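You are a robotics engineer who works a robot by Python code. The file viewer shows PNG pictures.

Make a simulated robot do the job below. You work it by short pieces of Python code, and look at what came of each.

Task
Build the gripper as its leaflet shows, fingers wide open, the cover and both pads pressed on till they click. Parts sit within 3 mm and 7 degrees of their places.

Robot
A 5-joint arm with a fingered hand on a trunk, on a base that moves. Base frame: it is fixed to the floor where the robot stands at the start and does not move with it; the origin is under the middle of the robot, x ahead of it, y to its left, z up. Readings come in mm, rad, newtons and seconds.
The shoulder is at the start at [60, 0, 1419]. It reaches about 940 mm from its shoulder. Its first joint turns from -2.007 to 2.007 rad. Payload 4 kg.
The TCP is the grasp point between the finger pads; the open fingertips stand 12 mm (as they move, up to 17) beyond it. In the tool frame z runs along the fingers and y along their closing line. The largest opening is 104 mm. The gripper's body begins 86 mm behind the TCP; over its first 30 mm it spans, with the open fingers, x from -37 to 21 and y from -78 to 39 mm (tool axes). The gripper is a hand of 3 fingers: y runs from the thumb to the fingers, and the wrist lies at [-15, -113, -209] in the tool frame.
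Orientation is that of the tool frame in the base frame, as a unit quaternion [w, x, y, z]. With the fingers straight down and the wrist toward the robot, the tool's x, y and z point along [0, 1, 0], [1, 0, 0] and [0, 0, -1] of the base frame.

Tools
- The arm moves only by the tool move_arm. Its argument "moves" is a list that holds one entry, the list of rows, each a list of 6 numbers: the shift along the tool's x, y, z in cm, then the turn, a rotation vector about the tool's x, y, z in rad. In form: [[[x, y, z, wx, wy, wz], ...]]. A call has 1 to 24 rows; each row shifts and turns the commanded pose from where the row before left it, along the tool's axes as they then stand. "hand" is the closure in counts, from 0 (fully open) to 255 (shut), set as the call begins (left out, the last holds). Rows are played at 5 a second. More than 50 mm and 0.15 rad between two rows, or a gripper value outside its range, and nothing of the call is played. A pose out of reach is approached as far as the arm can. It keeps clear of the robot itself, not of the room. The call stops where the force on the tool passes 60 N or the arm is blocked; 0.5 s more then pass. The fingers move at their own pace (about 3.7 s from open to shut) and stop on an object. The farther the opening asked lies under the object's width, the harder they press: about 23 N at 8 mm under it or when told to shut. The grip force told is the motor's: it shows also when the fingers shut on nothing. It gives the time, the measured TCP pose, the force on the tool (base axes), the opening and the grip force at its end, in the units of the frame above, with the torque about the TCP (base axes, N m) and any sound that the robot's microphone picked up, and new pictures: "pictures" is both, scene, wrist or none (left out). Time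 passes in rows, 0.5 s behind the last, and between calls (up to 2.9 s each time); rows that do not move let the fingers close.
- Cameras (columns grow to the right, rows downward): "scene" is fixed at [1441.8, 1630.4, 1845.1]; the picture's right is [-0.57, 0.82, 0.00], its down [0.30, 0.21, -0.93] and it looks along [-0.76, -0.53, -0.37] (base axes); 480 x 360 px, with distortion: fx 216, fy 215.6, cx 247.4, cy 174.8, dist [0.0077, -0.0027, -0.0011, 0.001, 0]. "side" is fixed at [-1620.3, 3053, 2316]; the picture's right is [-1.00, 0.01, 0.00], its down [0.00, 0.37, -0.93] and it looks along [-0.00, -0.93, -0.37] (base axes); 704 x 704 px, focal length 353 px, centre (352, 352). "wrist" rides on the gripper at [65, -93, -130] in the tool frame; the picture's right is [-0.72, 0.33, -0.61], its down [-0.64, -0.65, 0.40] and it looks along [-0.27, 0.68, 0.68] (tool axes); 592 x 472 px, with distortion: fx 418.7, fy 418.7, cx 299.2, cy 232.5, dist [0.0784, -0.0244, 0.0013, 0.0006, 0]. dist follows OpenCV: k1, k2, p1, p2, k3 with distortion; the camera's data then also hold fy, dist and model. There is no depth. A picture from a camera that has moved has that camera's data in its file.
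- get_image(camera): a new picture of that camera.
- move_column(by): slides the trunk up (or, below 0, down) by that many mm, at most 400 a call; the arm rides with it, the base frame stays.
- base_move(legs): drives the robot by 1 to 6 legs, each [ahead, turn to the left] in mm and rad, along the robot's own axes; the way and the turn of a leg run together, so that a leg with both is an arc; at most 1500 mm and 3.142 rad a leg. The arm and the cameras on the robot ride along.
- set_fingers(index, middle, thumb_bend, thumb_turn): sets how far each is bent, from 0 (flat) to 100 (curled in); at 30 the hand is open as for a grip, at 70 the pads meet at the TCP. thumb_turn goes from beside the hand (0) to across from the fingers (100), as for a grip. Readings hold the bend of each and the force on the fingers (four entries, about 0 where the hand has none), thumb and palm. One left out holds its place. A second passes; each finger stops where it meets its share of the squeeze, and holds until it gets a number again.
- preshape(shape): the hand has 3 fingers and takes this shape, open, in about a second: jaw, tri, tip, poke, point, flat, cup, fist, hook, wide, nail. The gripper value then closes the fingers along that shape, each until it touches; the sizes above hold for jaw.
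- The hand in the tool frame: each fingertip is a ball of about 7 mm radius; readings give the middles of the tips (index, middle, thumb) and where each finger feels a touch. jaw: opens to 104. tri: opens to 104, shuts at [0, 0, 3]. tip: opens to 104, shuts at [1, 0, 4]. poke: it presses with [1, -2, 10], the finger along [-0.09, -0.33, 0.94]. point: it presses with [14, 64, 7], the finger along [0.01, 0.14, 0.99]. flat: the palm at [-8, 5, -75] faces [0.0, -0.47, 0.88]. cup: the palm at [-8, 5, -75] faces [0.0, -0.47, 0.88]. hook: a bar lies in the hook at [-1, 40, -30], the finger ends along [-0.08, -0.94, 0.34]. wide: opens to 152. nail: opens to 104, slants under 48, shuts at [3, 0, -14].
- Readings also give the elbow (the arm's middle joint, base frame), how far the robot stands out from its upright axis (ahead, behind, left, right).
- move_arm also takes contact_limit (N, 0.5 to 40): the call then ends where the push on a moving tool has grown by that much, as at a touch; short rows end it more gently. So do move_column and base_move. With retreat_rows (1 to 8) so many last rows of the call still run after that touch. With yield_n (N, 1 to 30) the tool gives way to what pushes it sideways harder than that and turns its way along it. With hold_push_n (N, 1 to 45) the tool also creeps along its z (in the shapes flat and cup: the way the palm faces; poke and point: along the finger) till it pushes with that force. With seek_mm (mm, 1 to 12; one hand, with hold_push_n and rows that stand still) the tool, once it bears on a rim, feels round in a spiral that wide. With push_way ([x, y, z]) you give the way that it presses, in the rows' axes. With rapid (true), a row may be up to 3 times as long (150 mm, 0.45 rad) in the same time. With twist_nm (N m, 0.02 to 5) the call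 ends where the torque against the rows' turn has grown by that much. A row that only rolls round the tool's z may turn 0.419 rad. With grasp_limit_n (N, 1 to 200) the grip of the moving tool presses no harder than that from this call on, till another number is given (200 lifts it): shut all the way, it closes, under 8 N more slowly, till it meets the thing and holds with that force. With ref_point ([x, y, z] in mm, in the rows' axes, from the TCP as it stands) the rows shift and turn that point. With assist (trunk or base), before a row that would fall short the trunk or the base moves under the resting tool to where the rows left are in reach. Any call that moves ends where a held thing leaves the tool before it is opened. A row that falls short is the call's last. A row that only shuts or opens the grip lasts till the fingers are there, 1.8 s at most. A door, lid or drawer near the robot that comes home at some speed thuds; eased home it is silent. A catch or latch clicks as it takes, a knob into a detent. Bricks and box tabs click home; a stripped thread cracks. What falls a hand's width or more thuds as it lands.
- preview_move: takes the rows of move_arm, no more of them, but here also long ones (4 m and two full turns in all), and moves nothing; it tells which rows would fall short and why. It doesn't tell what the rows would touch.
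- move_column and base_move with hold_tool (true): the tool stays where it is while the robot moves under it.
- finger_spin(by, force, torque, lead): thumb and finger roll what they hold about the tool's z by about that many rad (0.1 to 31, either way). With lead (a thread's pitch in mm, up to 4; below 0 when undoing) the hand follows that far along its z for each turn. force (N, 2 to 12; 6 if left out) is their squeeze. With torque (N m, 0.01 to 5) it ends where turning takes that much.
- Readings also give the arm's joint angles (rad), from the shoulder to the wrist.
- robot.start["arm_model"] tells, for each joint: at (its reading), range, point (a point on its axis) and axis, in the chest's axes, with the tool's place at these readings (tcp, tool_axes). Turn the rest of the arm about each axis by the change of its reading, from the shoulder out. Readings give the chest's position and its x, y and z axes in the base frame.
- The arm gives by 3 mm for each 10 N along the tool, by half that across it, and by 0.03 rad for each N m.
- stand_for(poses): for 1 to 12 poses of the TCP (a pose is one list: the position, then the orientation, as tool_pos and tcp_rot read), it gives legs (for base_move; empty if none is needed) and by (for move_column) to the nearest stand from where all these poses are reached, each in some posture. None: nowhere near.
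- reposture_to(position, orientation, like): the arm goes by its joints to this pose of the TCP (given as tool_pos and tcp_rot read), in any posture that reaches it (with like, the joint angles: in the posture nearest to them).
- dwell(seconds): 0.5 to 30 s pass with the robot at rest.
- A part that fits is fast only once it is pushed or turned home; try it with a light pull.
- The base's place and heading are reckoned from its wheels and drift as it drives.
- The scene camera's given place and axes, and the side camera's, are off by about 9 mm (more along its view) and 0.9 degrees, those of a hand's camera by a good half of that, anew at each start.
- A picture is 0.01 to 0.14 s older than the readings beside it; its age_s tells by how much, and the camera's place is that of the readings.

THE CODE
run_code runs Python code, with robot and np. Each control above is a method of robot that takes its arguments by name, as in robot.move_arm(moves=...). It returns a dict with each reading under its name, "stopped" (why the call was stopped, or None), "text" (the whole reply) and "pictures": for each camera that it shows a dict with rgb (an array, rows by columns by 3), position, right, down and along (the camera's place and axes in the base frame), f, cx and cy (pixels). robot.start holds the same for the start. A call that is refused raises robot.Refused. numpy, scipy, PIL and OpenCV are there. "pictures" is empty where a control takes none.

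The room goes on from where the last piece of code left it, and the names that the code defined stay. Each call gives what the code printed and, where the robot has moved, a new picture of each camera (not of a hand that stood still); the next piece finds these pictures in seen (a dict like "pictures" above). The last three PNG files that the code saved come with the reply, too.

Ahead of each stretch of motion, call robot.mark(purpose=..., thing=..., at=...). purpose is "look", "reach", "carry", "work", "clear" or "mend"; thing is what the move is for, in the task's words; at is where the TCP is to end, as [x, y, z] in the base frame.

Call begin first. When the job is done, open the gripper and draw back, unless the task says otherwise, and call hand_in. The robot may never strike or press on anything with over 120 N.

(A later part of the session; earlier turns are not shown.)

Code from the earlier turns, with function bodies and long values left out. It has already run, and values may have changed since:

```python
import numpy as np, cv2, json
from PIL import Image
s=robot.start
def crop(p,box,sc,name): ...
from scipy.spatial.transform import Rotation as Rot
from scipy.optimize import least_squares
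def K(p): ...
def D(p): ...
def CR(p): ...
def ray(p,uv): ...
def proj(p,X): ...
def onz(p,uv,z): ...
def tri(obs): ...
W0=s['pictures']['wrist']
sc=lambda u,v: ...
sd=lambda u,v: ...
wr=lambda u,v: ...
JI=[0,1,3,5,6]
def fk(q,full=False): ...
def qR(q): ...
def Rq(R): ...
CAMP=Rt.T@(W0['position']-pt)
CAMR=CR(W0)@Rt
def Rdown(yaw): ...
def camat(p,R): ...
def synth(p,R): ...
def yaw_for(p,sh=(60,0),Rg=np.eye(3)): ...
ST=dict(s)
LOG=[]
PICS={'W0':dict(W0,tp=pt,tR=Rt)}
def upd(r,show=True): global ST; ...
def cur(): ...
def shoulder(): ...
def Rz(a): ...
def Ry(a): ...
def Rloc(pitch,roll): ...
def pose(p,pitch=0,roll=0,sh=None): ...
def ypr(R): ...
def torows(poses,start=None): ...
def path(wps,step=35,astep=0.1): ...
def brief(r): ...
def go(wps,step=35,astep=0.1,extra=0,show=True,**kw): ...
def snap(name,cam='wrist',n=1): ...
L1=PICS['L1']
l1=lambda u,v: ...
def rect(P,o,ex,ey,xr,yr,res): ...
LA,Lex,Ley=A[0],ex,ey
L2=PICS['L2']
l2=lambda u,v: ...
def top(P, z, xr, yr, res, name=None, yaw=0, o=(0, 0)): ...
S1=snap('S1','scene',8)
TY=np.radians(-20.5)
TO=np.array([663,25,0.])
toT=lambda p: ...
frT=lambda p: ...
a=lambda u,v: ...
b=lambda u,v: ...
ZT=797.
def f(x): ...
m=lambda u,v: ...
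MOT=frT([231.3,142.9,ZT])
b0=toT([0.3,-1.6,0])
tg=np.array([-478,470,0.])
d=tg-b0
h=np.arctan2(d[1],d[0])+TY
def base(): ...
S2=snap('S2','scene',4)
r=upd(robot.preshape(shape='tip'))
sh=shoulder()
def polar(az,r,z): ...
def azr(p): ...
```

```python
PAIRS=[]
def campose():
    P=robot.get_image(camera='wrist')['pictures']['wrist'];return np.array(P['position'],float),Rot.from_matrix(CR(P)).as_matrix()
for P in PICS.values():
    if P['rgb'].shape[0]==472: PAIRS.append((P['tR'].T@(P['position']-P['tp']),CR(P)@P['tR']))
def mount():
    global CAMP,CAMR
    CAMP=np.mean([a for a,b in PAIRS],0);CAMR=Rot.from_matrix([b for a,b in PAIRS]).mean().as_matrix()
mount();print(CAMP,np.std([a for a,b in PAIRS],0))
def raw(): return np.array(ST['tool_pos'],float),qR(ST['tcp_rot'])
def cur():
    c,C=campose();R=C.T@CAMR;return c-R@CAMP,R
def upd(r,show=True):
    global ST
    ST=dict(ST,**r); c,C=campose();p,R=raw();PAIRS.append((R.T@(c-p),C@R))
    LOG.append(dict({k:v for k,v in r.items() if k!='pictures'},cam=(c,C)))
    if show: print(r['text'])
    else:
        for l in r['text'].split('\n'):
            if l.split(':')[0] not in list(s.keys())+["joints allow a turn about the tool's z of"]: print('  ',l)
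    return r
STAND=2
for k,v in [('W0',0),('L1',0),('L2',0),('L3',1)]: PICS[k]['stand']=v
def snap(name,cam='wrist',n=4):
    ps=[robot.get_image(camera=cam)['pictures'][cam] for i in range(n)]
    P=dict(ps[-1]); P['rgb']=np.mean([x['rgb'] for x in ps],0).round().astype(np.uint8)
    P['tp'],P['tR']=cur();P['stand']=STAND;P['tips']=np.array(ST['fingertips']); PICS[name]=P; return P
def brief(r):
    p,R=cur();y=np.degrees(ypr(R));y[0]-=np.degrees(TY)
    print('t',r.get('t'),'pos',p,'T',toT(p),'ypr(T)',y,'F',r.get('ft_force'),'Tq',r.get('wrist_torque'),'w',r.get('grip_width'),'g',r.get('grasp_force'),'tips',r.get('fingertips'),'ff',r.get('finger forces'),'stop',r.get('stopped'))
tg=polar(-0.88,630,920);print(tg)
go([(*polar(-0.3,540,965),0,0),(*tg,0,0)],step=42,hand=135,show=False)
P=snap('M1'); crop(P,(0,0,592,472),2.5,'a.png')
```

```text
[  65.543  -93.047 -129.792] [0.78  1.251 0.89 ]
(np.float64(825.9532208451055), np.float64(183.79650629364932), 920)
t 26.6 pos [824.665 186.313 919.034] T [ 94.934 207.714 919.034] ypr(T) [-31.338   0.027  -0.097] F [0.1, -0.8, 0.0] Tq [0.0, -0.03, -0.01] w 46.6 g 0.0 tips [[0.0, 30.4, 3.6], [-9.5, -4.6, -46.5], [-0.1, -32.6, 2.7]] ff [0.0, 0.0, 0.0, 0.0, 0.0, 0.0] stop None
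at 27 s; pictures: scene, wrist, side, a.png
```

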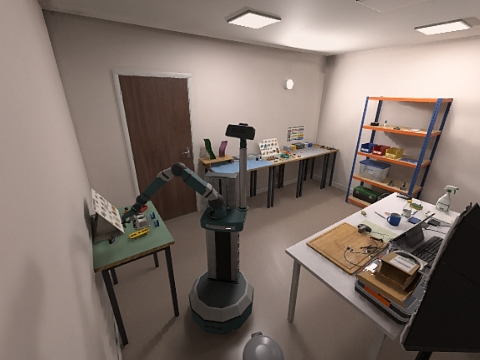

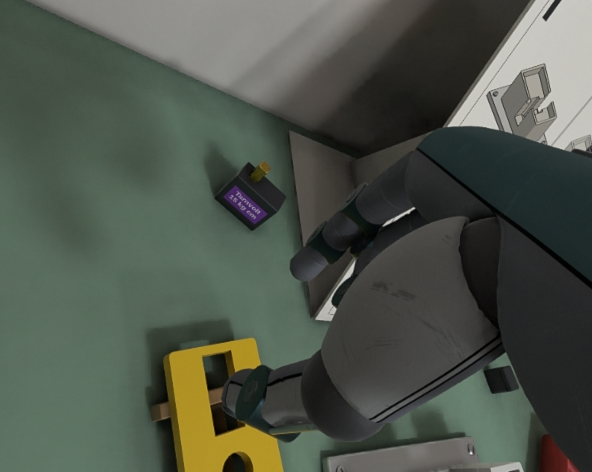

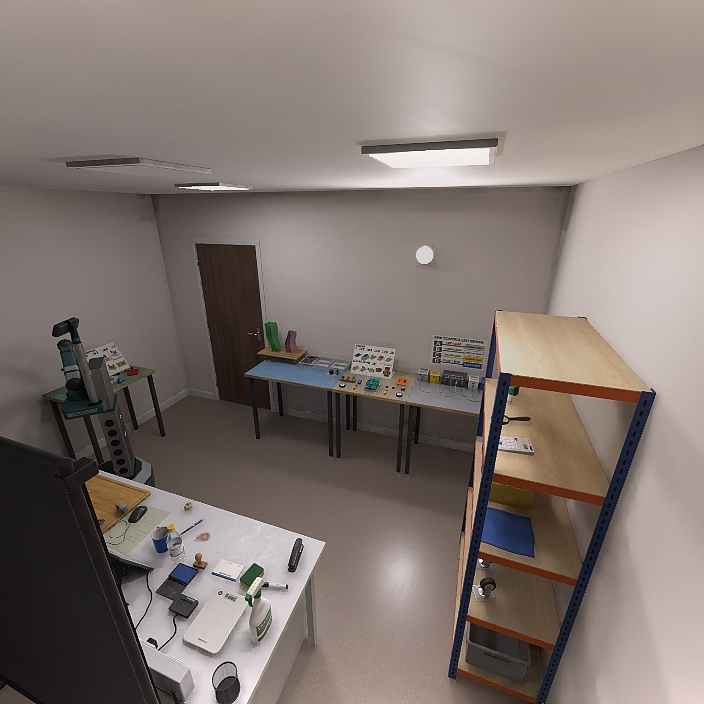

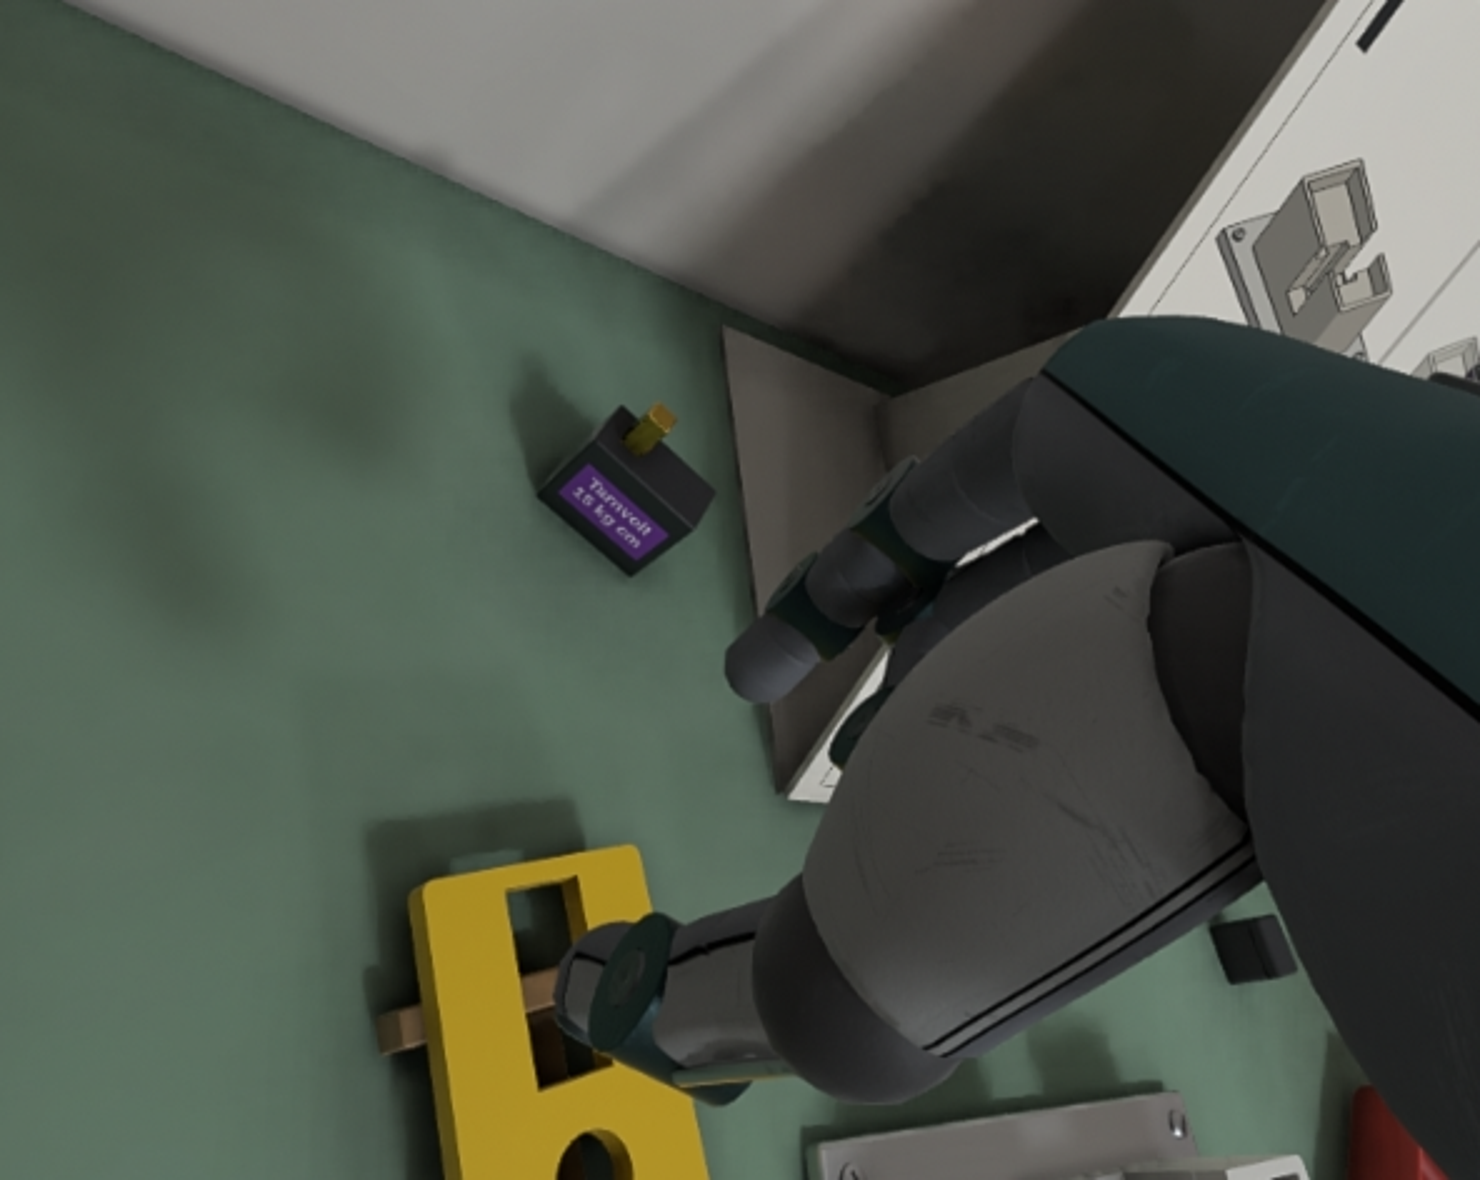

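```python
from scipy.ndimage import map_coordinates, gaussian_filter
def boxedges(lo,hi):
    E=[];b=np.array([lo,hi],float)
    for ax in range(3):
        o=[a for a in range(3) if a!=ax]
        for i in(0,1):
            for j in(0,1):
                p=np.zeros(3);p[o[0]]=b[i,o[0]];p[o[1]]=b[j,o[1]];q=p.copy();p[ax]=b[0,ax];q[ax]=b[1,ax];E.append((p,q))
    return E
def occl(c,X,boxes,eps=0.15):
    hid=np.zeros(len(X),bool);d=X-c
    for lo,hi in boxes:
        with np.errstate(divide='ignore',invalid='ignore'):
            t1=(np.array(lo)+eps-c)/d;t2=(np.array(hi)-eps-c)/d
        tn=np.minimum(t1,t2).max(1);tf=np.maximum(t1,t2).min(1)
        hid|=(tn<tf)&(tn<1)&(tf>0)
    return hid
def samples(P,E,boxes,R,t,mask=None,sp=2.5,end=2.0):
    E=np.array(E);I=[];U=[]
    a=proj(P,E[:,0]@R.T+t);b=proj(P,E[:,1]@R.T+t)
    for i in range(len(E)):
        L=np.linalg.norm(a[i]-b[i])
        if L>3000: continue
        u=np.arange(end,L-end,sp)/L if L>2*end+1 else np.array([.5])
        I+=[i]*len(u);U+=list(u)
    I=np.array(I);U=np.array(U)[:,None];X=E[I,0]*(1-U)+E[I,1]*U
    uv=proj(P,X@R.T+t);ok=~occl(R.T@(P['position']-t),X,boxes)&(uv[:,0]>3)&(uv[:,0]<588)&(uv[:,1]>3)&(uv[:,1]<468)
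    mask=P.get('mask') if mask is None else mask
    if mask is not None:
        ok&=mask[np.clip(uv[:,1].round().astype(int),0,471),np.clip(uv[:,0].round().astype(int),0,591)]==0
    I=I[ok];U=U[ok];X=X[ok];uv=uv[ok]
    d=proj(P,(X+(E[I,1]-E[I,0])*1e-3)@R.T+t)-uv;d/=np.linalg.norm(d,axis=1)[:,None]+1e-12
    return I,U,uv,np.c_[-d[:,1],d[:,0]]
def findedge(P,uv,n,w,thr=2.0):
    if 'fl' not in P: P['fl']=gaussian_filter(P['rgb'].astype(float),(0.5,0.5,0))
    ts=np.arange(-w-.5,w+.51,.25);tg=np.c_[n[:,1],-n[:,0]];pr=0
    for o in(-1,0,1):
        q=uv[:,None]+ts[None,:,None]*n[:,None]+o*tg[:,None]
        pr=pr+np.stack([map_coordinates(P['fl'][...,c],[q[...,1],q[...,0]],order=1,mode='nearest') for c in range(3)],-1)/3
    g=np.linalg.norm(pr[:,4:]-pr[:,:-4],axis=2);tt=ts[2:-2];g=gaussian_filter(g,(0,1.2),mode='nearest')
    k=(g*np.exp(-.5*(tt/(w*1.0))**2)*np.c_[np.zeros(len(g)),(g[:,1:-1]>=g[:,2:])&(g[:,1:-1]>=g[:,:-2]),np.zeros(len(g))]).argmax(1);r=np.arange(len(g))
    ok=(k>0)&(k<len(tt)-1)&(g[r,k]>thr);k=np.clip(k,1,len(tt)-2)
    den=g[r,k-1]-2*g[r,k]+g[r,k+1];off=np.clip(.5*(g[r,k-1]-g[r,k+1])/np.where(den==0,-1,den),-1,1)*.25
    return uv+(tt[k]+off)[:,None]*n,ok,g[r,k]
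def efit(fun,x0,ws=(5,3,2,1.5),prior=None,thr=2.0,verb=True):
    # fun(x)-> list of (P,E,boxes,R,t)
    x=np.array(x0,float)
    for w in ws:
        M=[]
        for P,E,B,R,t in fun(x):
            I,U,uv,n=samples(P,E,B,R,t)
            if len(I)==0: M.append(None);continue
            e,ok,g=findedge(P,uv,n,w,thr);M.append((I[ok],U[ok],e[ok],n[ok],np.minimum(1,g[ok]/8)))
        def res(x):
            o=[]
            for (P,E,B,R,t),m in zip(fun(x),M):
                if m is None or len(m[0])==0: continue
                I,U,e,n,wt=m;E=np.array(E);o.append(((proj(P,(E[I,0]*(1-U)+E[I,1]*U)@R.T+t)-e)*n).sum(1)*wt)
            o=np.concatenate(o);fs=0.15*w+.1;o=np.sign(o)*fs*np.sqrt(np.log1p((o/fs)**2))
            return np.r_[o,prior(x)] if prior else o
        r=least_squares(res,x,x_scale='jac',max_nfev=30);x=r.x
    try: sd=np.sqrt(np.diag(np.linalg.pinv(r.jac.T@r.jac)))*0.5
    except Exception: sd=None
    if verb: print('fit',x,'\n sd',sd,'n',len(r.fun),'rms',np.sqrt(np.mean(r.fun**2)).round(3))
    return x
def draw(items,name,box=None,sc=None,gam=0.7):
    P=items[0][0];al=[samples(P,E,B,R,t,sp=1.5,end=0)[2] for _,E,B,R,t in items];uv=np.vstack(al)
    if box is None: box=(max(0,int(uv[:,0].min())-15),max(0,int(uv[:,1].min())-15),min(592,int(uv[:,0].max())+15),min(472,int(uv[:,1].max())+15))
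    if sc is None: sc=min(12,int(1200/max(box[2]-box[0],box[3]-box[1])))
    im=(255*(P['rgb'][box[1]:box[3],box[0]:box[2]]/255.)**gam).astype(np.uint8)
    im=cv2.resize(im,None,fx=sc,fy=sc,interpolation=cv2.INTER_CUBIC)
    for a,col in zip(al,[(255,0,0),(0,255,0),(0,255,255),(255,0,255),(255,255,0),(255,255,255)]*3):
        for u in a: cv2.circle(im,(int(round((u[0]-box[0]+.5)*sc-.5)),int(round((u[1]-box[1]+.5)*sc-.5))),1,col,-1)
    Image.fromarray(im).save(name);print(name,box,sc)
def motor_model(w=19.5,l=39.5,h=35.5):
    b=((-w/2,-l/2,0),(w/2,l/2,h));return boxedges(*b),[b]
M1=PICS['M1']
m=lambda u,v:(u/2.5-.3,v/2.5-.3)
obs=[((-1,-1,0),m(632,577)),((-1,1,0),m(537,495)),((1,1,1),m(621,404)),((1,-1,1),m(716,493)),((-1,-1,1),m(695,528))]
def f(x): return np.concatenate([proj(M1,frT(Rz(x[2])@(np.array(c)*[19.5/2,39.5/2,35.5])+[x[0],x[1],ZT]))[0]-uv for c,uv in obs])
r=least_squares(f,[235,141,-.6]);print(r.x,r.fun)
fun=lambda x:[(M1,*motor_model(*x[3:6]),Rz(TY+np.radians(x[2])),frT([x[0],x[1],ZT]))]
xm=efit(fun,[r.x[0],r.x[1],np.degrees(r.x[2]),19.5,39.5,35.5],ws=(2,1.5));draw(fun(xm),'a.png')
print('leaf corner',toT(onz(M1,m(790,799),805)),'stand corner',toT(onz(M1,m(723,326),800)))
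CT=camat(np.zeros(3),np.eye(3))
PICS['H_jaw']['tips']=np.array(s['fingertips']);PICS['H_tip']['tips']=np.array([[0.0, 58.2, 1.3], [-8.7, -3.7, -45.1], [0.2, -58.6, 1.7]])
ims=[]
for k in ['H_jaw','H_tip','M1']:
    P=PICS[k];im=cv2.resize((255*(P['rgb'][180:300,270:380]/255.)**.7).astype(np.uint8),None,fx=6,fy=6,interpolation=cv2.INTER_CUBIC)
    for t in P['tips'][:2]:
        u=proj(CT,t)[0];cv2.circle(im,(int((u[0]-269.5)*6),int((u[1]-179.5)*6)),int(6*7*418.7/np.linalg.norm(t-CAMP)),(255,0,0),1)
    ims.append(im)
Image.fromarray(np.hstack(ims)).save('b.png')
```

```text
[223.369 156.261  -0.549] [-0.443  0.192 -0.442  0.327  0.536 -0.257  0.561 -0.863 -0.122  0.517]
fit [223.5   156.483 -31.668  20.01   39.786  34.81 ] 
 sd [0.13  0.121 0.32  0.194 0.142 0.165] n 110 rms 0.162
a.png (198, 146, 301, 245) 11
leaf corner [134.649  94.131 805.   ] stand corner [327.48   96.648 800.   ]
at 27 s; pictures: a.png, b.png
```

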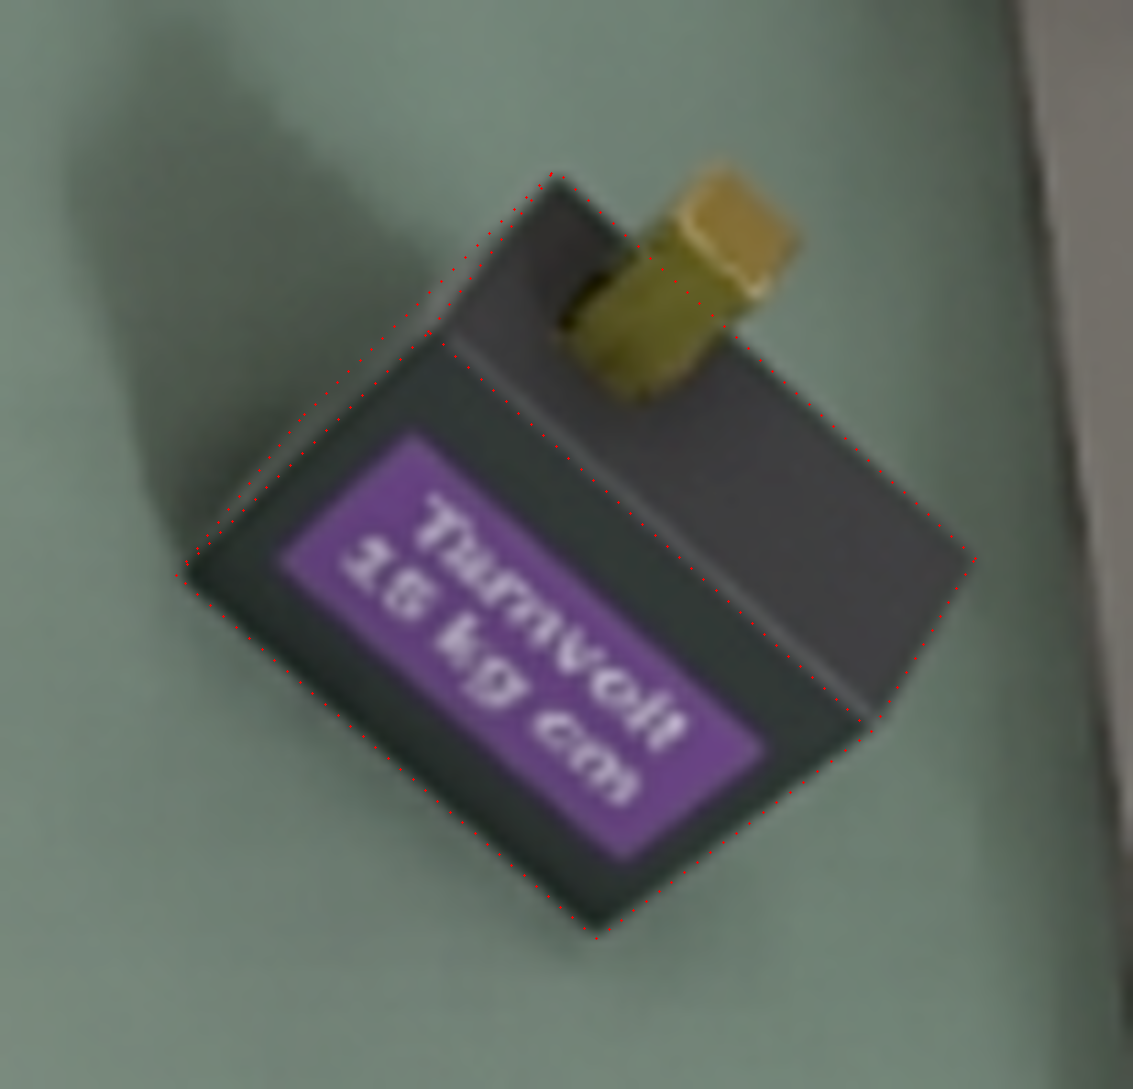

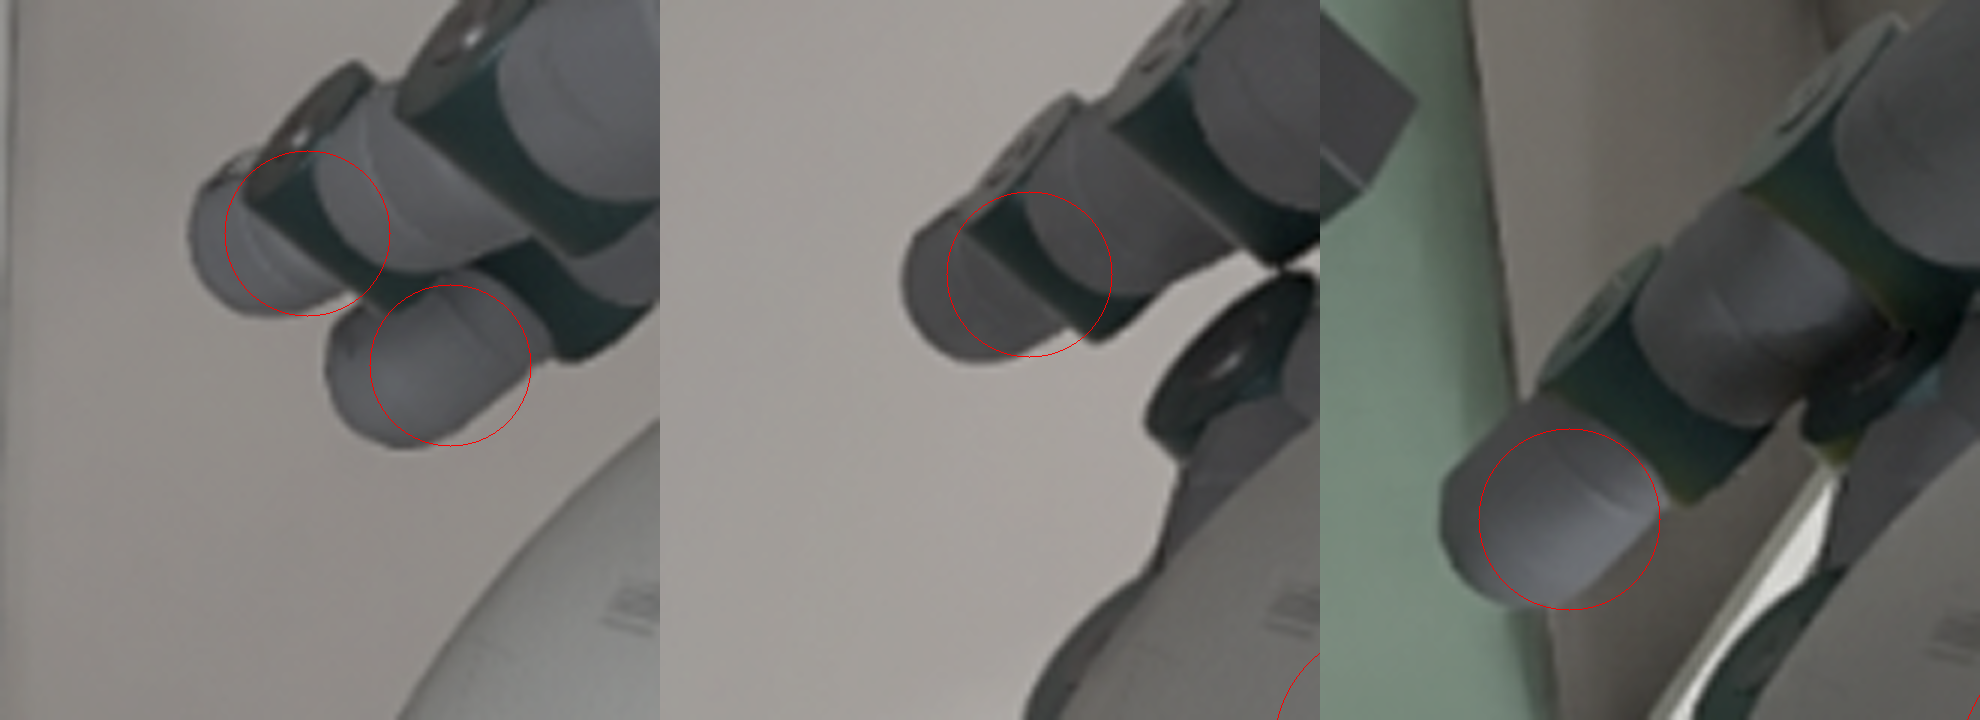

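```python
def ballfit(P,uv0,rad,a0,a1):
    c=np.array(uv0,float)
    for w in(3,1.5):
        an=np.radians(np.linspace(a0,a1,30));n=np.c_[np.cos(an),np.sin(an)]
        e,ok,g=findedge(P,c+rad*n,n,w)
        r=least_squares(lambda x:np.linalg.norm(e[ok]-x[:2],axis=1)-x[2],[*c,rad],loss='cauchy',f_scale=.2);c=r.x[:2];rad=r.x[2]
    return c,rad,np.abs(r.fun).mean()
TIPOBS=[]
for k,i,uv,a0,a1 in[('H_jaw',0,(314.3,218.5),70,210),('H_jaw',1,(337,240.5),60,210),('H_tip',0,(323.3,226),70,210),('M1',0,(304.3,266),50,190)]:
    P=PICS[k];t=P['tips'][i];rad=7*418.7/np.linalg.norm(t-CAMP);c,rr,e=ballfit(P,uv,rad,a0,a1);print(k,c,rr,rad,e,c-proj(CT,t)[0]);TIPOBS.append((t,c))
def polymask(polys,dil=4):
    mk=np.zeros((472,592),np.uint8)
    for p in polys: cv2.fillPoly(mk,[np.array(p,np.int32)],1)
    return cv2.dilate(mk,np.ones((2*dil+1,2*dil+1),np.uint8))
HMJ=[[300,215],[328,190],[360,168],[385,165],[415,148],[438,126],[485,125],[592,148],[592,472],[565,472],[520,410],[503,350],[375,420],[350,438],[325,435],[292,458],[290,472],[185,472],[195,452],[215,440],[222,412],[245,400],[295,368],[300,350],[318,340],[335,295],[330,295],[350,255],[325,252],[305,232]]
for k in['W0','L1','L2','L3']: PICS[k]['mask']=polymask([HMJ])
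M1['mask']=polymask([HMJ,[[288,265],[365,182],[420,150],[380,240],[310,283]],[[220,385],[250,365],[310,355],[320,440],[285,445],[222,415]]])
names=['W0','L1','L2','L3'];res_=2.0;xr=(-215,215);yr=(-275,12)
RI={};RM={}
for k in names:
    P=PICS[k];RI[k]=cv2.cvtColor(rect(P,LA,Lex,Ley,xr,yr,res_),cv2.COLOR_RGB2GRAY).astype(np.float32)
    RM[k]=rect(dict(P,rgb=(255*(1-P['mask'])).astype(np.uint8)),LA,Lex,Ley,xr,yr,res_)>250
TR=[];used=[];hw=12;sr=14
for ref in['L1','L2','W0']:
    er=cv2.erode(RM[ref].astype(np.uint8),np.ones((2*hw+3,2*hw+3),np.uint8),borderValue=0)
    for c in cv2.goodFeaturesToTrack(RI[ref],120,0.02,14,mask=er,blockSize=7)[:,0].astype(int):
        if any(np.hypot(*(c-u))<12 for u in used):continue
        x,y=c;T=RI[ref][y-hw:y+hw+1,x-hw:x+hw+1];ob={ref:c.astype(float)}
        for k in names:
            if k==ref or min(x,y)<hw+sr:continue
            W=RI[k][y-hw-sr:y+hw+sr+1,x-hw-sr:x+hw+sr+1];C=cv2.matchTemplate(W,T,cv2.TM_CCOEFF_NORMED);j,i=np.unravel_index(C.argmax(),C.shape)
            if C.max()<.93 or min(i,j)==0 or j==C.shape[0]-1 or i==C.shape[1]-1 or not RM[k][y-sr+j-hw:y-sr+j+hw+1,x-sr+i-hw:x-sr+i+hw+1].all():continue
            sp=lambda a,b,c:.5*(a-c)/(a-2*b+c)
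            ob[k]=np.array([x-sr+i+sp(*C[j,i-1:i+2]),y-sr+j+sp(*C[j-1:j+2,i])])
        if len(ob)>1:
            used.append(c);TR.append((c/res_+[xr[0],yr[0]],{k:proj(PICS[k],LA+Lex*(v[0]/res_+xr[0])+Ley*(v[1]/res_+yr[0]))[0] for k,v in ob.items()}))
from collections import Counter
print(Counter(tuple(sorted(o)) for _,o in TR))
def corr(P,m,off=None,nz=None):
    C=Rot.from_matrix(CR(P)).as_matrix();c=P['position']+C.T@m[:3];C=Rot.from_rotvec(np.array(m[3:])/1000).as_matrix().T@C
    if nz is not None: c=c+nz[:3];C=C@Rot.from_rotvec(np.array(nz[3:])/1000).as_matrix().T
    if off is not None: Q=Rz(off[2]/1000);c=Q@(c-TO)+TO+[off[0],off[1],0];C=C@Q.T
    if 'fl' not in P and 'rgb' in P: P['fl']=gaussian_filter(P['rgb'].astype(float),(0.5,0.5,0))
    return dict(P,position=c,right=C[0],down=C[1],along=C[2])
Ln=np.cross(Lex,Ley)
IDX={k:[i for i,(_,o) in enumerate(TR) if k in o] for k in names}
NRM={k:np.c_[cv2.undistortPoints(np.array([[TR[i][1][k] for i in IDX[k]]]),K(W0),D(W0)).reshape(-1,2),np.ones(len(IDX[k]))] for k in names}
def leafres(cams,pl):
    n=Ln+pl[1]*Lex/1000+pl[2]*Ley/1000;o=LA+Ln*pl[0];S=np.zeros((len(TR),3));N=np.zeros(len(TR));X={}
    for k in names:
        d=NRM[k]@CR(cams[k]);c=cams[k]['position'];X[k]=c+d*((o-c)@n/(d@n))[:,None];S[IDX[k]]+=X[k];N[IDX[k]]+=1
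    S/=N[:,None]
    return np.concatenate([(proj(cams[k],S[IDX[k]])-[TR[i][1][k] for i in IDX[k]]).ravel() for k in names])
for sg in(0.01,0.3,1):
    def f(x):
        cams={k:corr(PICS[k],x[:6],x[9:12] if k=='L3' else None,x[12+6*i:18+6*i]) for i,k in enumerate(names)}
        ct=corr(CT,x[:6])
        return np.r_[leafres(cams,x[6:9])/.15,np.concatenate([proj(ct,t)[0]-c for t,c in TIPOBS])/1.0,x[:3]/4,x[3:6]/8,x[12:]/np.tile([sg]*3+[2*sg]*3,4)]
    r=least_squares(f,np.zeros(36),loss='soft_l1');print(sg,r.cost,r.x[:12],'\n',r.x[12:].reshape(4,6),np.sqrt(np.diag(np.linalg.inv(r.jac.T@r.jac)))[:6],np.abs(r.fun[:-38]).mean()*.15,r.fun[-38:-30])
```

```text
H_jaw [314.673 218.671] 13.962818162447313 13.948903186531869 0.08257262997468277 [-6.05   0.316]
H_jaw [337.154 240.699] 13.704167158992608 13.523657957121806 0.10481576200243967 [-7.398  0.248]
H_tip [323.476 226.435] 13.780574443037121 13.916269892349124 0.06292502317890544 [-7.536  1.167]
M1 [304.155 266.095] 14.838314664826978 15.169883569006384 0.127607536191037 [-6.977 -0.022]
Counter({('L2', 'L3'): 43, ('L1', 'W0'): 40, ('L1', 'L2', 'L3'): 38, ('L2', 'L3', 'W0'): 9, ('L1', 'L2'): 6, ('L1', 'L3'): 3, ('L1', 'L2', 'L3', 'W0'): 2})
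0.01 811.5146261989678 [  3.53    0.857   1.635   6.147   0.601  -4.912   1.187 -10.643   5.727   1.347  -1.749  -4.698] 
 [[ 0.     0.002  0.001  0.002 -0.003  0.005]
 [ 0.    -0.005 -0.003 -0.005  0.003 -0.007]
 [-0.001  0.003  0.001 -0.006  0.003  0.004]
 [-0.    -0.     0.     0.006 -0.004  0.   ]] [0.355 0.337 0.405 0.676 0.831 0.357] 0.23704217996605667 [-1.072  0.498  0.525  0.896  0.464 -0.249 -1.085  1.039]
0.3 779.7204503053007 [ 2.162  1.495 -0.617  8.19   5.994 -3.029 -0.683 -4.551 -3.003  0.577 -2.063 -2.862] 
 [[-0.008  0.073  0.057 -0.061 -0.129  0.108]
 [ 0.082 -0.2   -0.261  0.288  0.08  -0.404]
 [-0.073  0.101  0.202 -0.819  0.609  0.332]
 [ 0.     0.    -0.027  0.179 -0.767  0.   ]] [0.652 0.401 1.523 1.428 2.718 2.35 ] 0.22088833685909032 [-0.792  0.237  0.513  0.376  0.637 -0.604 -0.358  0.137]
1 775.743690434418 [ 2.166  1.448 -1.368  7.899  5.739 -3.437 -1.336 -4.015 -2.762  0.32  -1.775 -2.897] 
 [[-0.023  0.224  0.211 -0.583 -0.327 -0.305]
 [ 0.182 -0.375 -0.23   0.84   0.392 -0.143]
 [-0.158  0.134  0.396 -0.359  1.009  0.681]
 [ 0.    -0.    -0.375 -0.024 -1.599  0.   ]] [1.141 0.718 2.546 3.17  5.208 4.634] 0.2198676509184473 [-0.748  0.275  0.468  0.343  0.643 -0.587 -0.3    0.   ]
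at 27 s; pictures: none, as the robot has not moved
```

```python
MC=np.array([2.4,1.4,0,7.8,4.5,-3.5])
cL1,cL2=corr(L1,MC),corr(L2,MC)
m=lambda u,v:(u/2.5-.3,v/2.5-.3)
for n,a,b in[('flange',(260,684),(633,832)),('rim fr',(178,617),(618,768)),('rim nr',(17,737),(507,871)),('slot',(77,507),(555,657)),('floor',(30,578),(508,717))]:
    print(n,toT(tri([(cL1,m(*a)),(cL2,m(*b))])[0]))
for n,uv,z in[('rim nl in',(213,489),851),('rim fl in',(358,429),851),('rim nr in',(507,871),851),('rim fr in',(618,768),851),('slot fl',(499,584),851),('slot fr',(555,657),851),('slot nl',(342,684),851),('slot nr',(405,762),851),
 ('pk nl',(367,641),839),('pk fl',(425,607),839),('pk fr',(508,717),839),('pk nr',(457,757),839),('fl nl',(17,524),804),('fl nr',(425,1046),804),('fl fl',(319,414),804),('slot b',(300,723),816),('slot b',(357,797),816)]:
    print(n,toT(onz(cL2,m(*uv),z)))
crop(L2,(100,220,240,335),9,'a.png')
```

```text
flange [ 50.06  -94.071 806.585]
rim fr [ 27.717 -67.477 851.855]
rim nr [-22.088 -67.645 854.248]
slot [ 30.256 -29.187 856.352]
floor [ 12.688 -35.396 844.457]
rim nl in [-20.207  57.771 851.   ]
rim fl in [ 26.929  58.737 851.   ]
rim nr in [-19.915 -67.874 851.   ]
rim fr in [ 28.444 -67.542 851.   ]
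slot fl [ 33.829  -1.369 851.   ]
slot fr [ 34.241 -29.21  851.   ]
slot nl [-25.01   -2.433 851.   ]
slot nr [-24.291 -28.405 851.   ]
pk nl [ -5.153   5.478 839.   ]
pk fl [ 16.357   5.499 839.   ]
pk fr [ 16.349 -35.456 839.   ]
pk nr [ -4.727 -35.822 839.   ]
fl nl [-44.252  83.835 804.   ]
fl nr [-44.18  -95.366 804.   ]
fl fl [ 52.153  84.332 804.   ]
slot b [-23.325  -1.983 816.   ]
slot b [-23.319 -28.304 816.   ]
at 27 s; pictures: a.png
```

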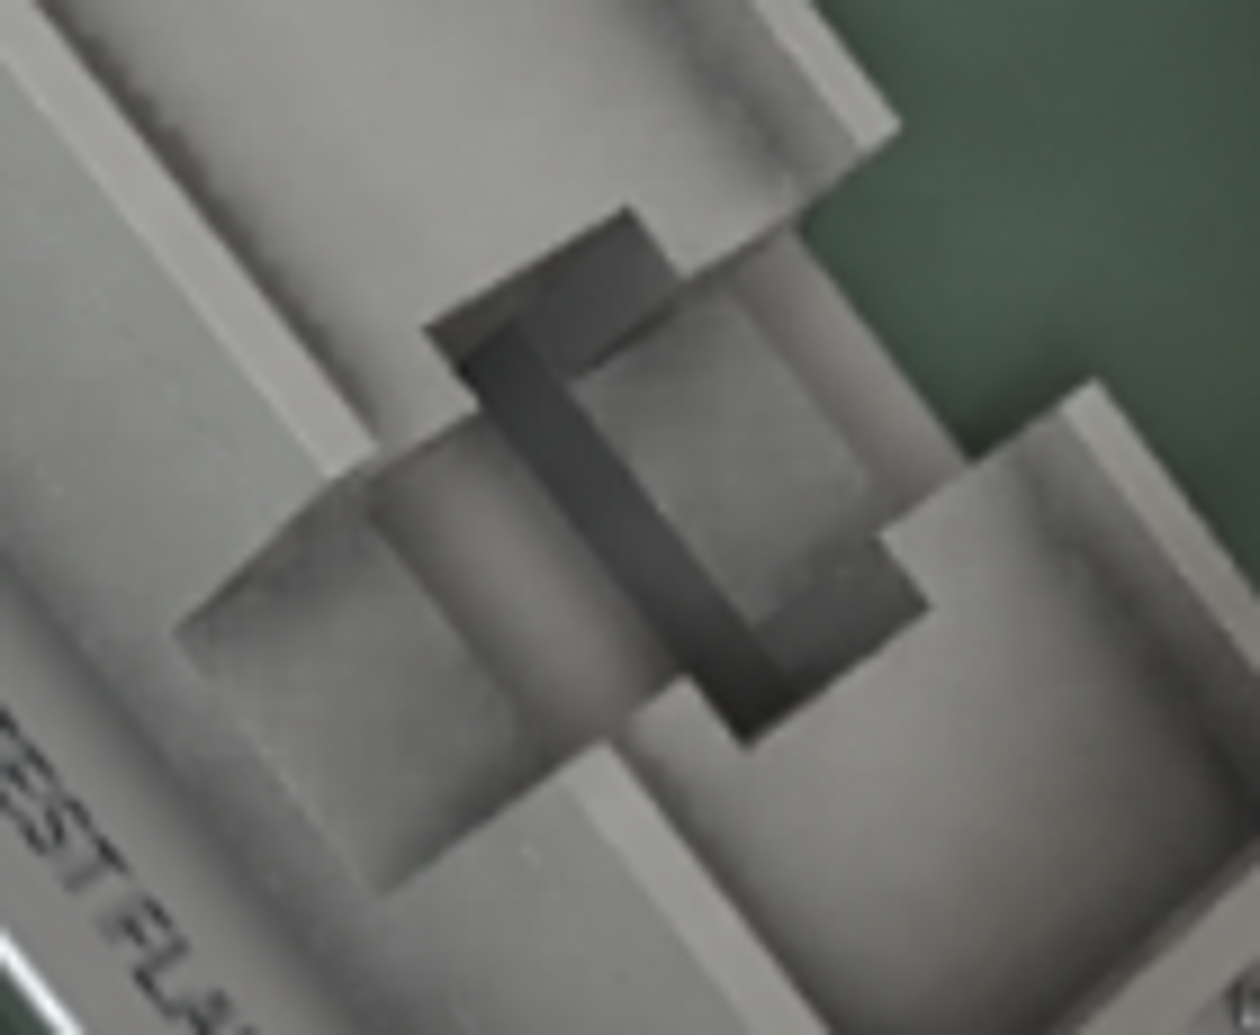

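```python
HN=['ox','oy','ix','iy','rim','fx','fy','fz','s0','s1','px','p0','p1']
HP=dict(ox=29.3,oy=67.5,ix=24,iy=62.5,rim=12,fx=47.5,fy=89,fz=-36,s0=-23.3,s1=3.3,px=10.5,p0=-30.5,p1=10.5)
def loop(pts,z,close=False):
    P=[np.array([*p,z],float) for p in pts]; return [(P[i],P[(i+1)%len(P)]) for i in range(len(P)-(0 if close else 1))]
def hous_model(h=None,pocket=True):
    h=HP if h is None else h; ox,oy,ix,iy,rim,fx,fy,fz,s0,s1,px,p0,p1=[h[k] for k in HN];E=[];B=[]
    for sg,sl,pk in[(1,s1,p1),(-1,s0,p0)]:
        E+=loop([(-ox,sl),(-ox,sg*oy),(ox,sg*oy),(ox,sl),(ix,sl),(ix,sg*iy),(-ix,sg*iy),(-ix,sl)],rim,True)
        if pocket: E+=loop([(-ix,sl),(-px,sl),(-px,pk),(px,pk),(px,sl),(ix,sl)],0)
        else: E+=loop([(-ix,sl),(-px,sl)],0)+loop([(px,sl),(ix,sl)],0)
        for a,b in[((-ox,sl,fz),(-ix,sg*oy,rim)),((ix,sl,fz),(ox,sg*oy,rim)),((-ox,sg*iy,fz),(ox,sg*oy,rim)),((-ox,pk,fz),(ox,sg*oy,0)),((-ox,sl,fz),(-px,sg*oy,0)),((px,sl,fz),(ox,sg*oy,0))]:
            B.append((np.minimum(a,b),np.maximum(a,b)))
    E+=loop([(fx,-fy),(fx,fy)],fz)
    return E,B
def HT(x): return Rz(TY+np.radians(x[3])),frT(x[:3])
def cams0(): return [corr(L1,MC),corr(L2,MC)]
cc=cams0()
fun=lambda x:[(c,*hous_model(dict(zip(HN,x[4:]))),*HT(x)) for c in cc]
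x0=np.r_[3.5,-5,842,0,[HP[k] for k in HN]]
xh=efit(fun,x0,ws=(3,2,1.5),prior=lambda x:(x[4:]-x0[4:])/10)
print(dict(zip(HN,xh[4:].round(2))));draw(fun(xh)[1:],'b.png')
cM1=corr(M1,MC)
fun=lambda x:[(cM1,*motor_model(20,40,36),Rz(TY+np.radians(x[3])),frT(x[:3]))]
xm=efit(fun,[219,155,800,-31.7],ws=(6,3,2,1.5))
```

```text
fit [  1.847  -5.53  844.908   0.238  29.138  67.77   24.516  62.356  10.306  47.807  89.005 -37.629 -22.871   3.019  10.442 -30.273  10.415] 
 sd [0.1   0.044 0.228 0.03  0.034 0.048 0.035 0.048 0.171 0.365 5.    0.668 0.088 0.107 0.097 0.108 0.118] n 605 rms 0.106
{'ox': np.float64(29.14), 'oy': np.float64(67.77), 'ix': np.float64(24.52), 'iy': np.float64(62.36), 'rim': np.float64(10.31), 'fx': np.float64(47.81), 'fy': np.float64(89.0), 'fz': np.float64(-37.63), 's0': np.float64(-22.87), 's1': np.float64(3.02), 'px': np.float64(10.44), 'p0': np.float64(-30.27), 'p1': np.float64(10.41)}
b.png (56, 147, 271, 375) 5
fit [225.607 152.32  796.626 -31.575] 
 sd [0.546 0.485 0.673 0.422] n 110 rms 0.274
at 27 s; pictures: b.png
```

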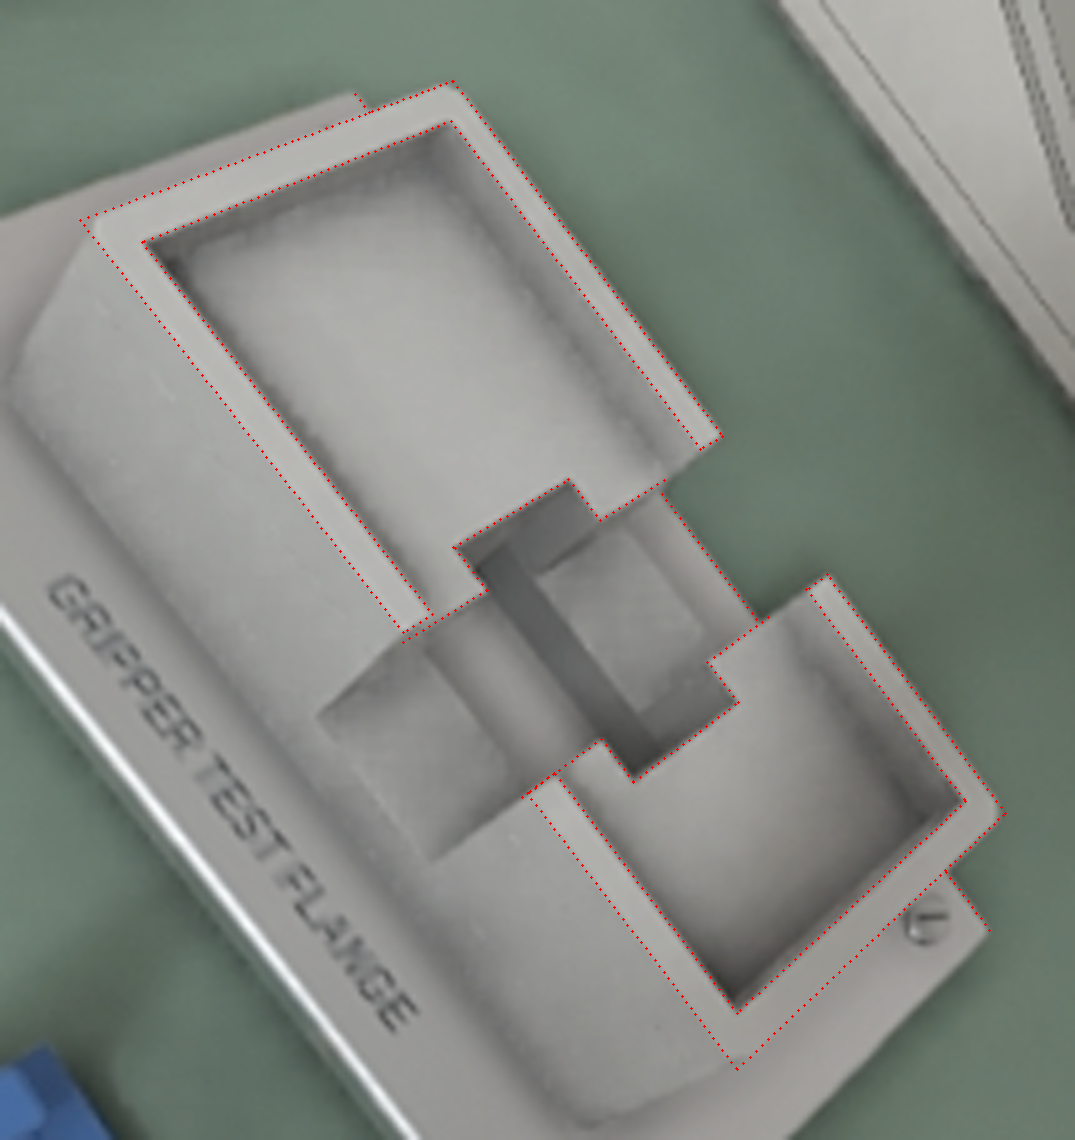

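```python
HP.update(dict(zip(HN,xh[4:])))
tg=frT([216,159,872]);robot.mark(purpose='reach',thing='motor',at=[float(v) for v in frT([223,155,830])])
go([(*frT([185,175,890]),0,0),(*tg,0,0)],step=25,show=False)
M2=snap('M2');crop(M2,(150,150,400,400),5,'a.png')
```

```text
t 28.5 pos [920.908  94.999 871.672] T [217.062 155.887 871.672] ypr(T) [-29.899   0.286  -0.035] F [-0.6, -0.5, 0.8] Tq [0.02, -0.02, 0.0] w 46.6 g 0.1 tips [[0.0, 30.4, 3.6], [-9.5, -4.6, -46.5], [-0.1, -32.6, 2.7]] ff [0.1, 0.0, 0.0, 0.1, 0.0, 0.1] stop None
at 28 s; pictures: scene, wrist, side, a.png
```

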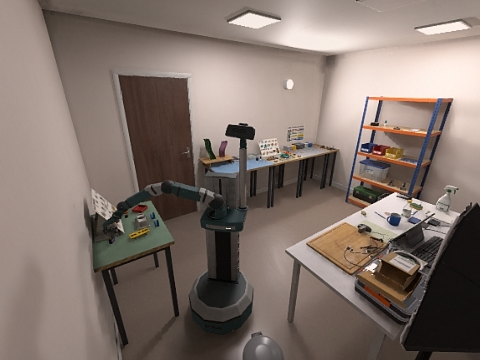

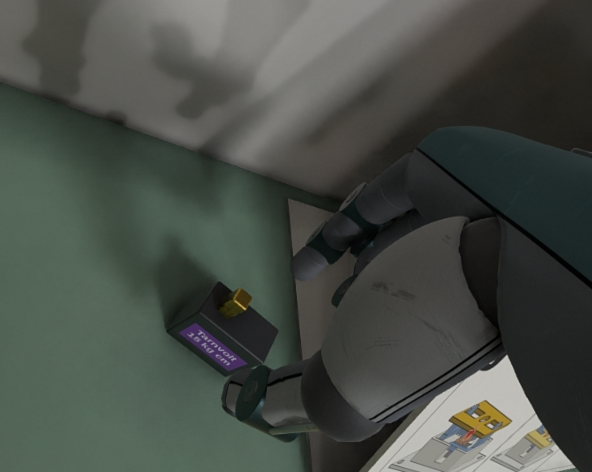

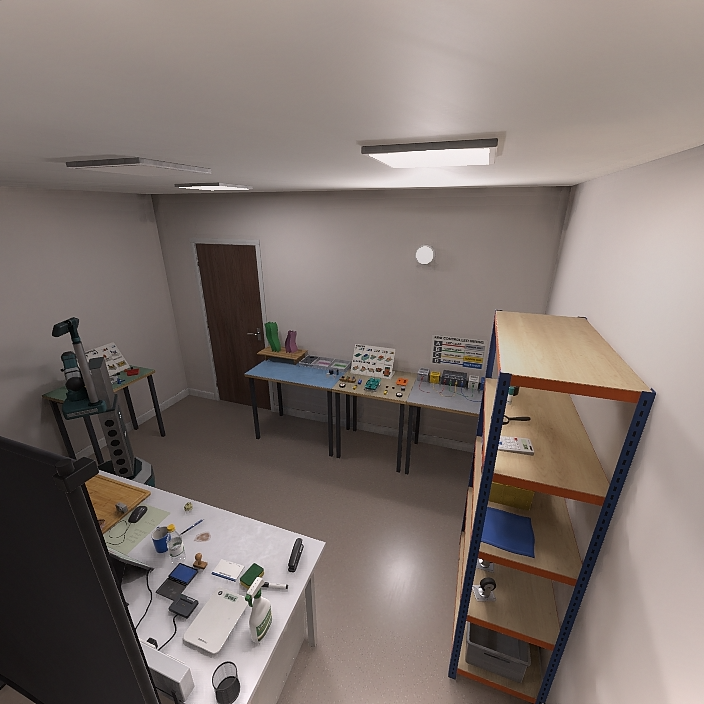

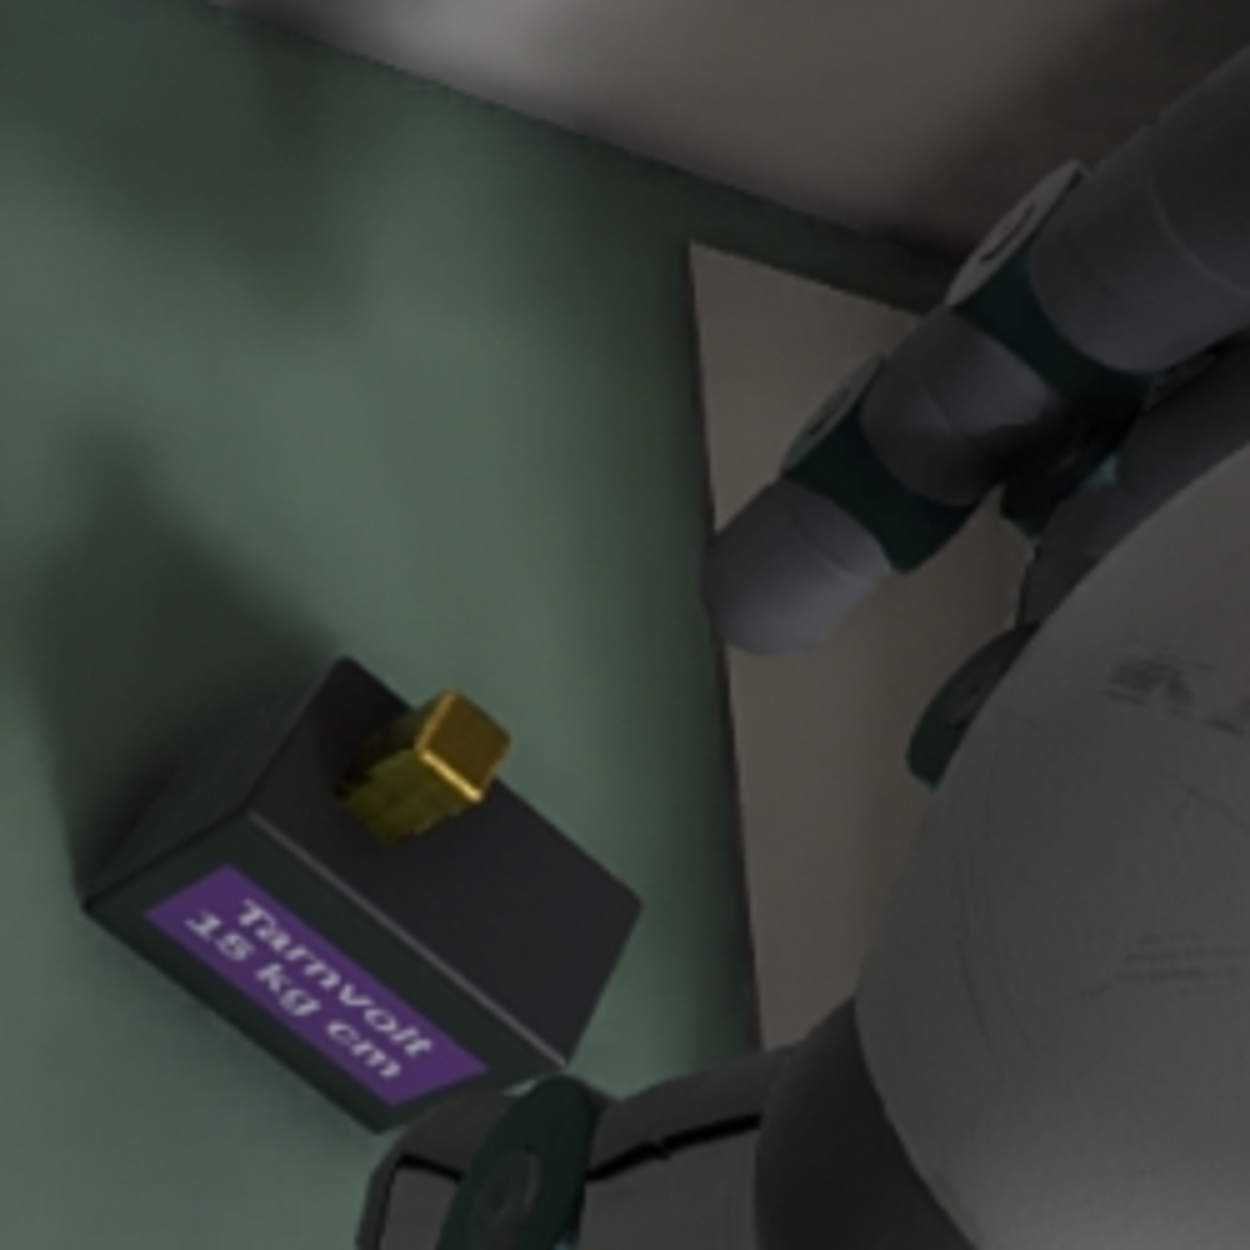

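```python
M2['mask']=M1['mask']
MP=dict(w=20,l=40,h=35,lw=14,l0=7.5,l1=24,sy=10,sw=4,sh=16,sa=0)
def motor_model(mp=None,shaft=True):
    m=MP if mp is None else mp;w,l,h=m['w'],m['l'],m['h']
    b=((-w/2,-l/2,0),(w/2,l/2,h));E=boxedges(*b)
    q=[np.array([-w/2-.1,y,z]) for y,z in[(-m['lw'],m['l0']),(m['lw'],m['l0']),(m['lw'],m['l1']),(-m['lw'],m['l1'])]]
    E=[e for e in E if not(e[0][0]<0 and e[1][0]<0 and e[0][2]>1 and e[1][2]>1)]
    E+=[(q[i],q[(i+1)%4]) for i in range(4)]
    sb=((-m['sw'],m['sy']-m['sw'],h),(m['sw'],m['sy']+m['sw'],h+m['sh']))
    if shaft:
        c=np.array([0,m['sy'],0]);Q=Rz(np.radians(m['sa']));E+=[(Q@(a-c)+c,Q@(b_-c)+c) for a,b_ in boxedges(*sb)]
    return E,[b,sb]
cc=[corr(M1,MC),corr(M2,MC)];MK=list(MP)
fun=lambda x:[(c,*motor_model(),*HT(x)) for c in cc]
xm=efit(fun,[223,154.7,800,-31.6],ws=(5,3,2))
fun=lambda x:[(c,*motor_model(dict(zip(MK,x[4:]))),*HT(x)) for c in cc]
x0=np.r_[xm,[MP[k] for k in MK]]
xm=efit(fun,x0,ws=(3,2,1.5),prior=lambda x:(x[4:]-x0[4:])/5);draw(fun(xm)[1:],'a.png')
def fkw(r):
    p,R=fk(np.array(r['joint angles'])[JI]);A=Rot.from_matrix(np.array(r['chest axes']).T).as_matrix();return A@p+r['chest position'],A@R
for r in LOG:
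    if 'cam' in r:
        p,R=fkw(r);c,C=r['cam'];Rc=C.T@CAMR;print(R.T@(c-Rc@CAMP-p),Rot.from_matrix(R.T@Rc).as_rotvec()*1000,toT(p))
```

```text
fit [225.728 152.595 797.338 -30.836] 
 sd [0.076 0.093 0.172 0.15 ] n 329 rms 0.373
fit [225.54  153.039 797.899 -31.092  19.816  39.35   35.103  12.503   7.956  22.817  10.355   3.778  15.645   1.828] 
 sd [0.08  0.131 0.21  0.159 0.212 0.144 0.309 0.129 0.136 0.164 0.082 0.05  0.2   1.381] n 323 rms 0.244
a.png (151, 265, 293, 389) 8
[ 0.728 -1.356 -0.262] [0.338 0.238 0.669] [ 95.716 206.388 918.774]
[1.824 0.62  0.504] [-0.254 -0.435 -1.164] [215.617 154.615 872.179]
at 28 s; pictures: a.png
```

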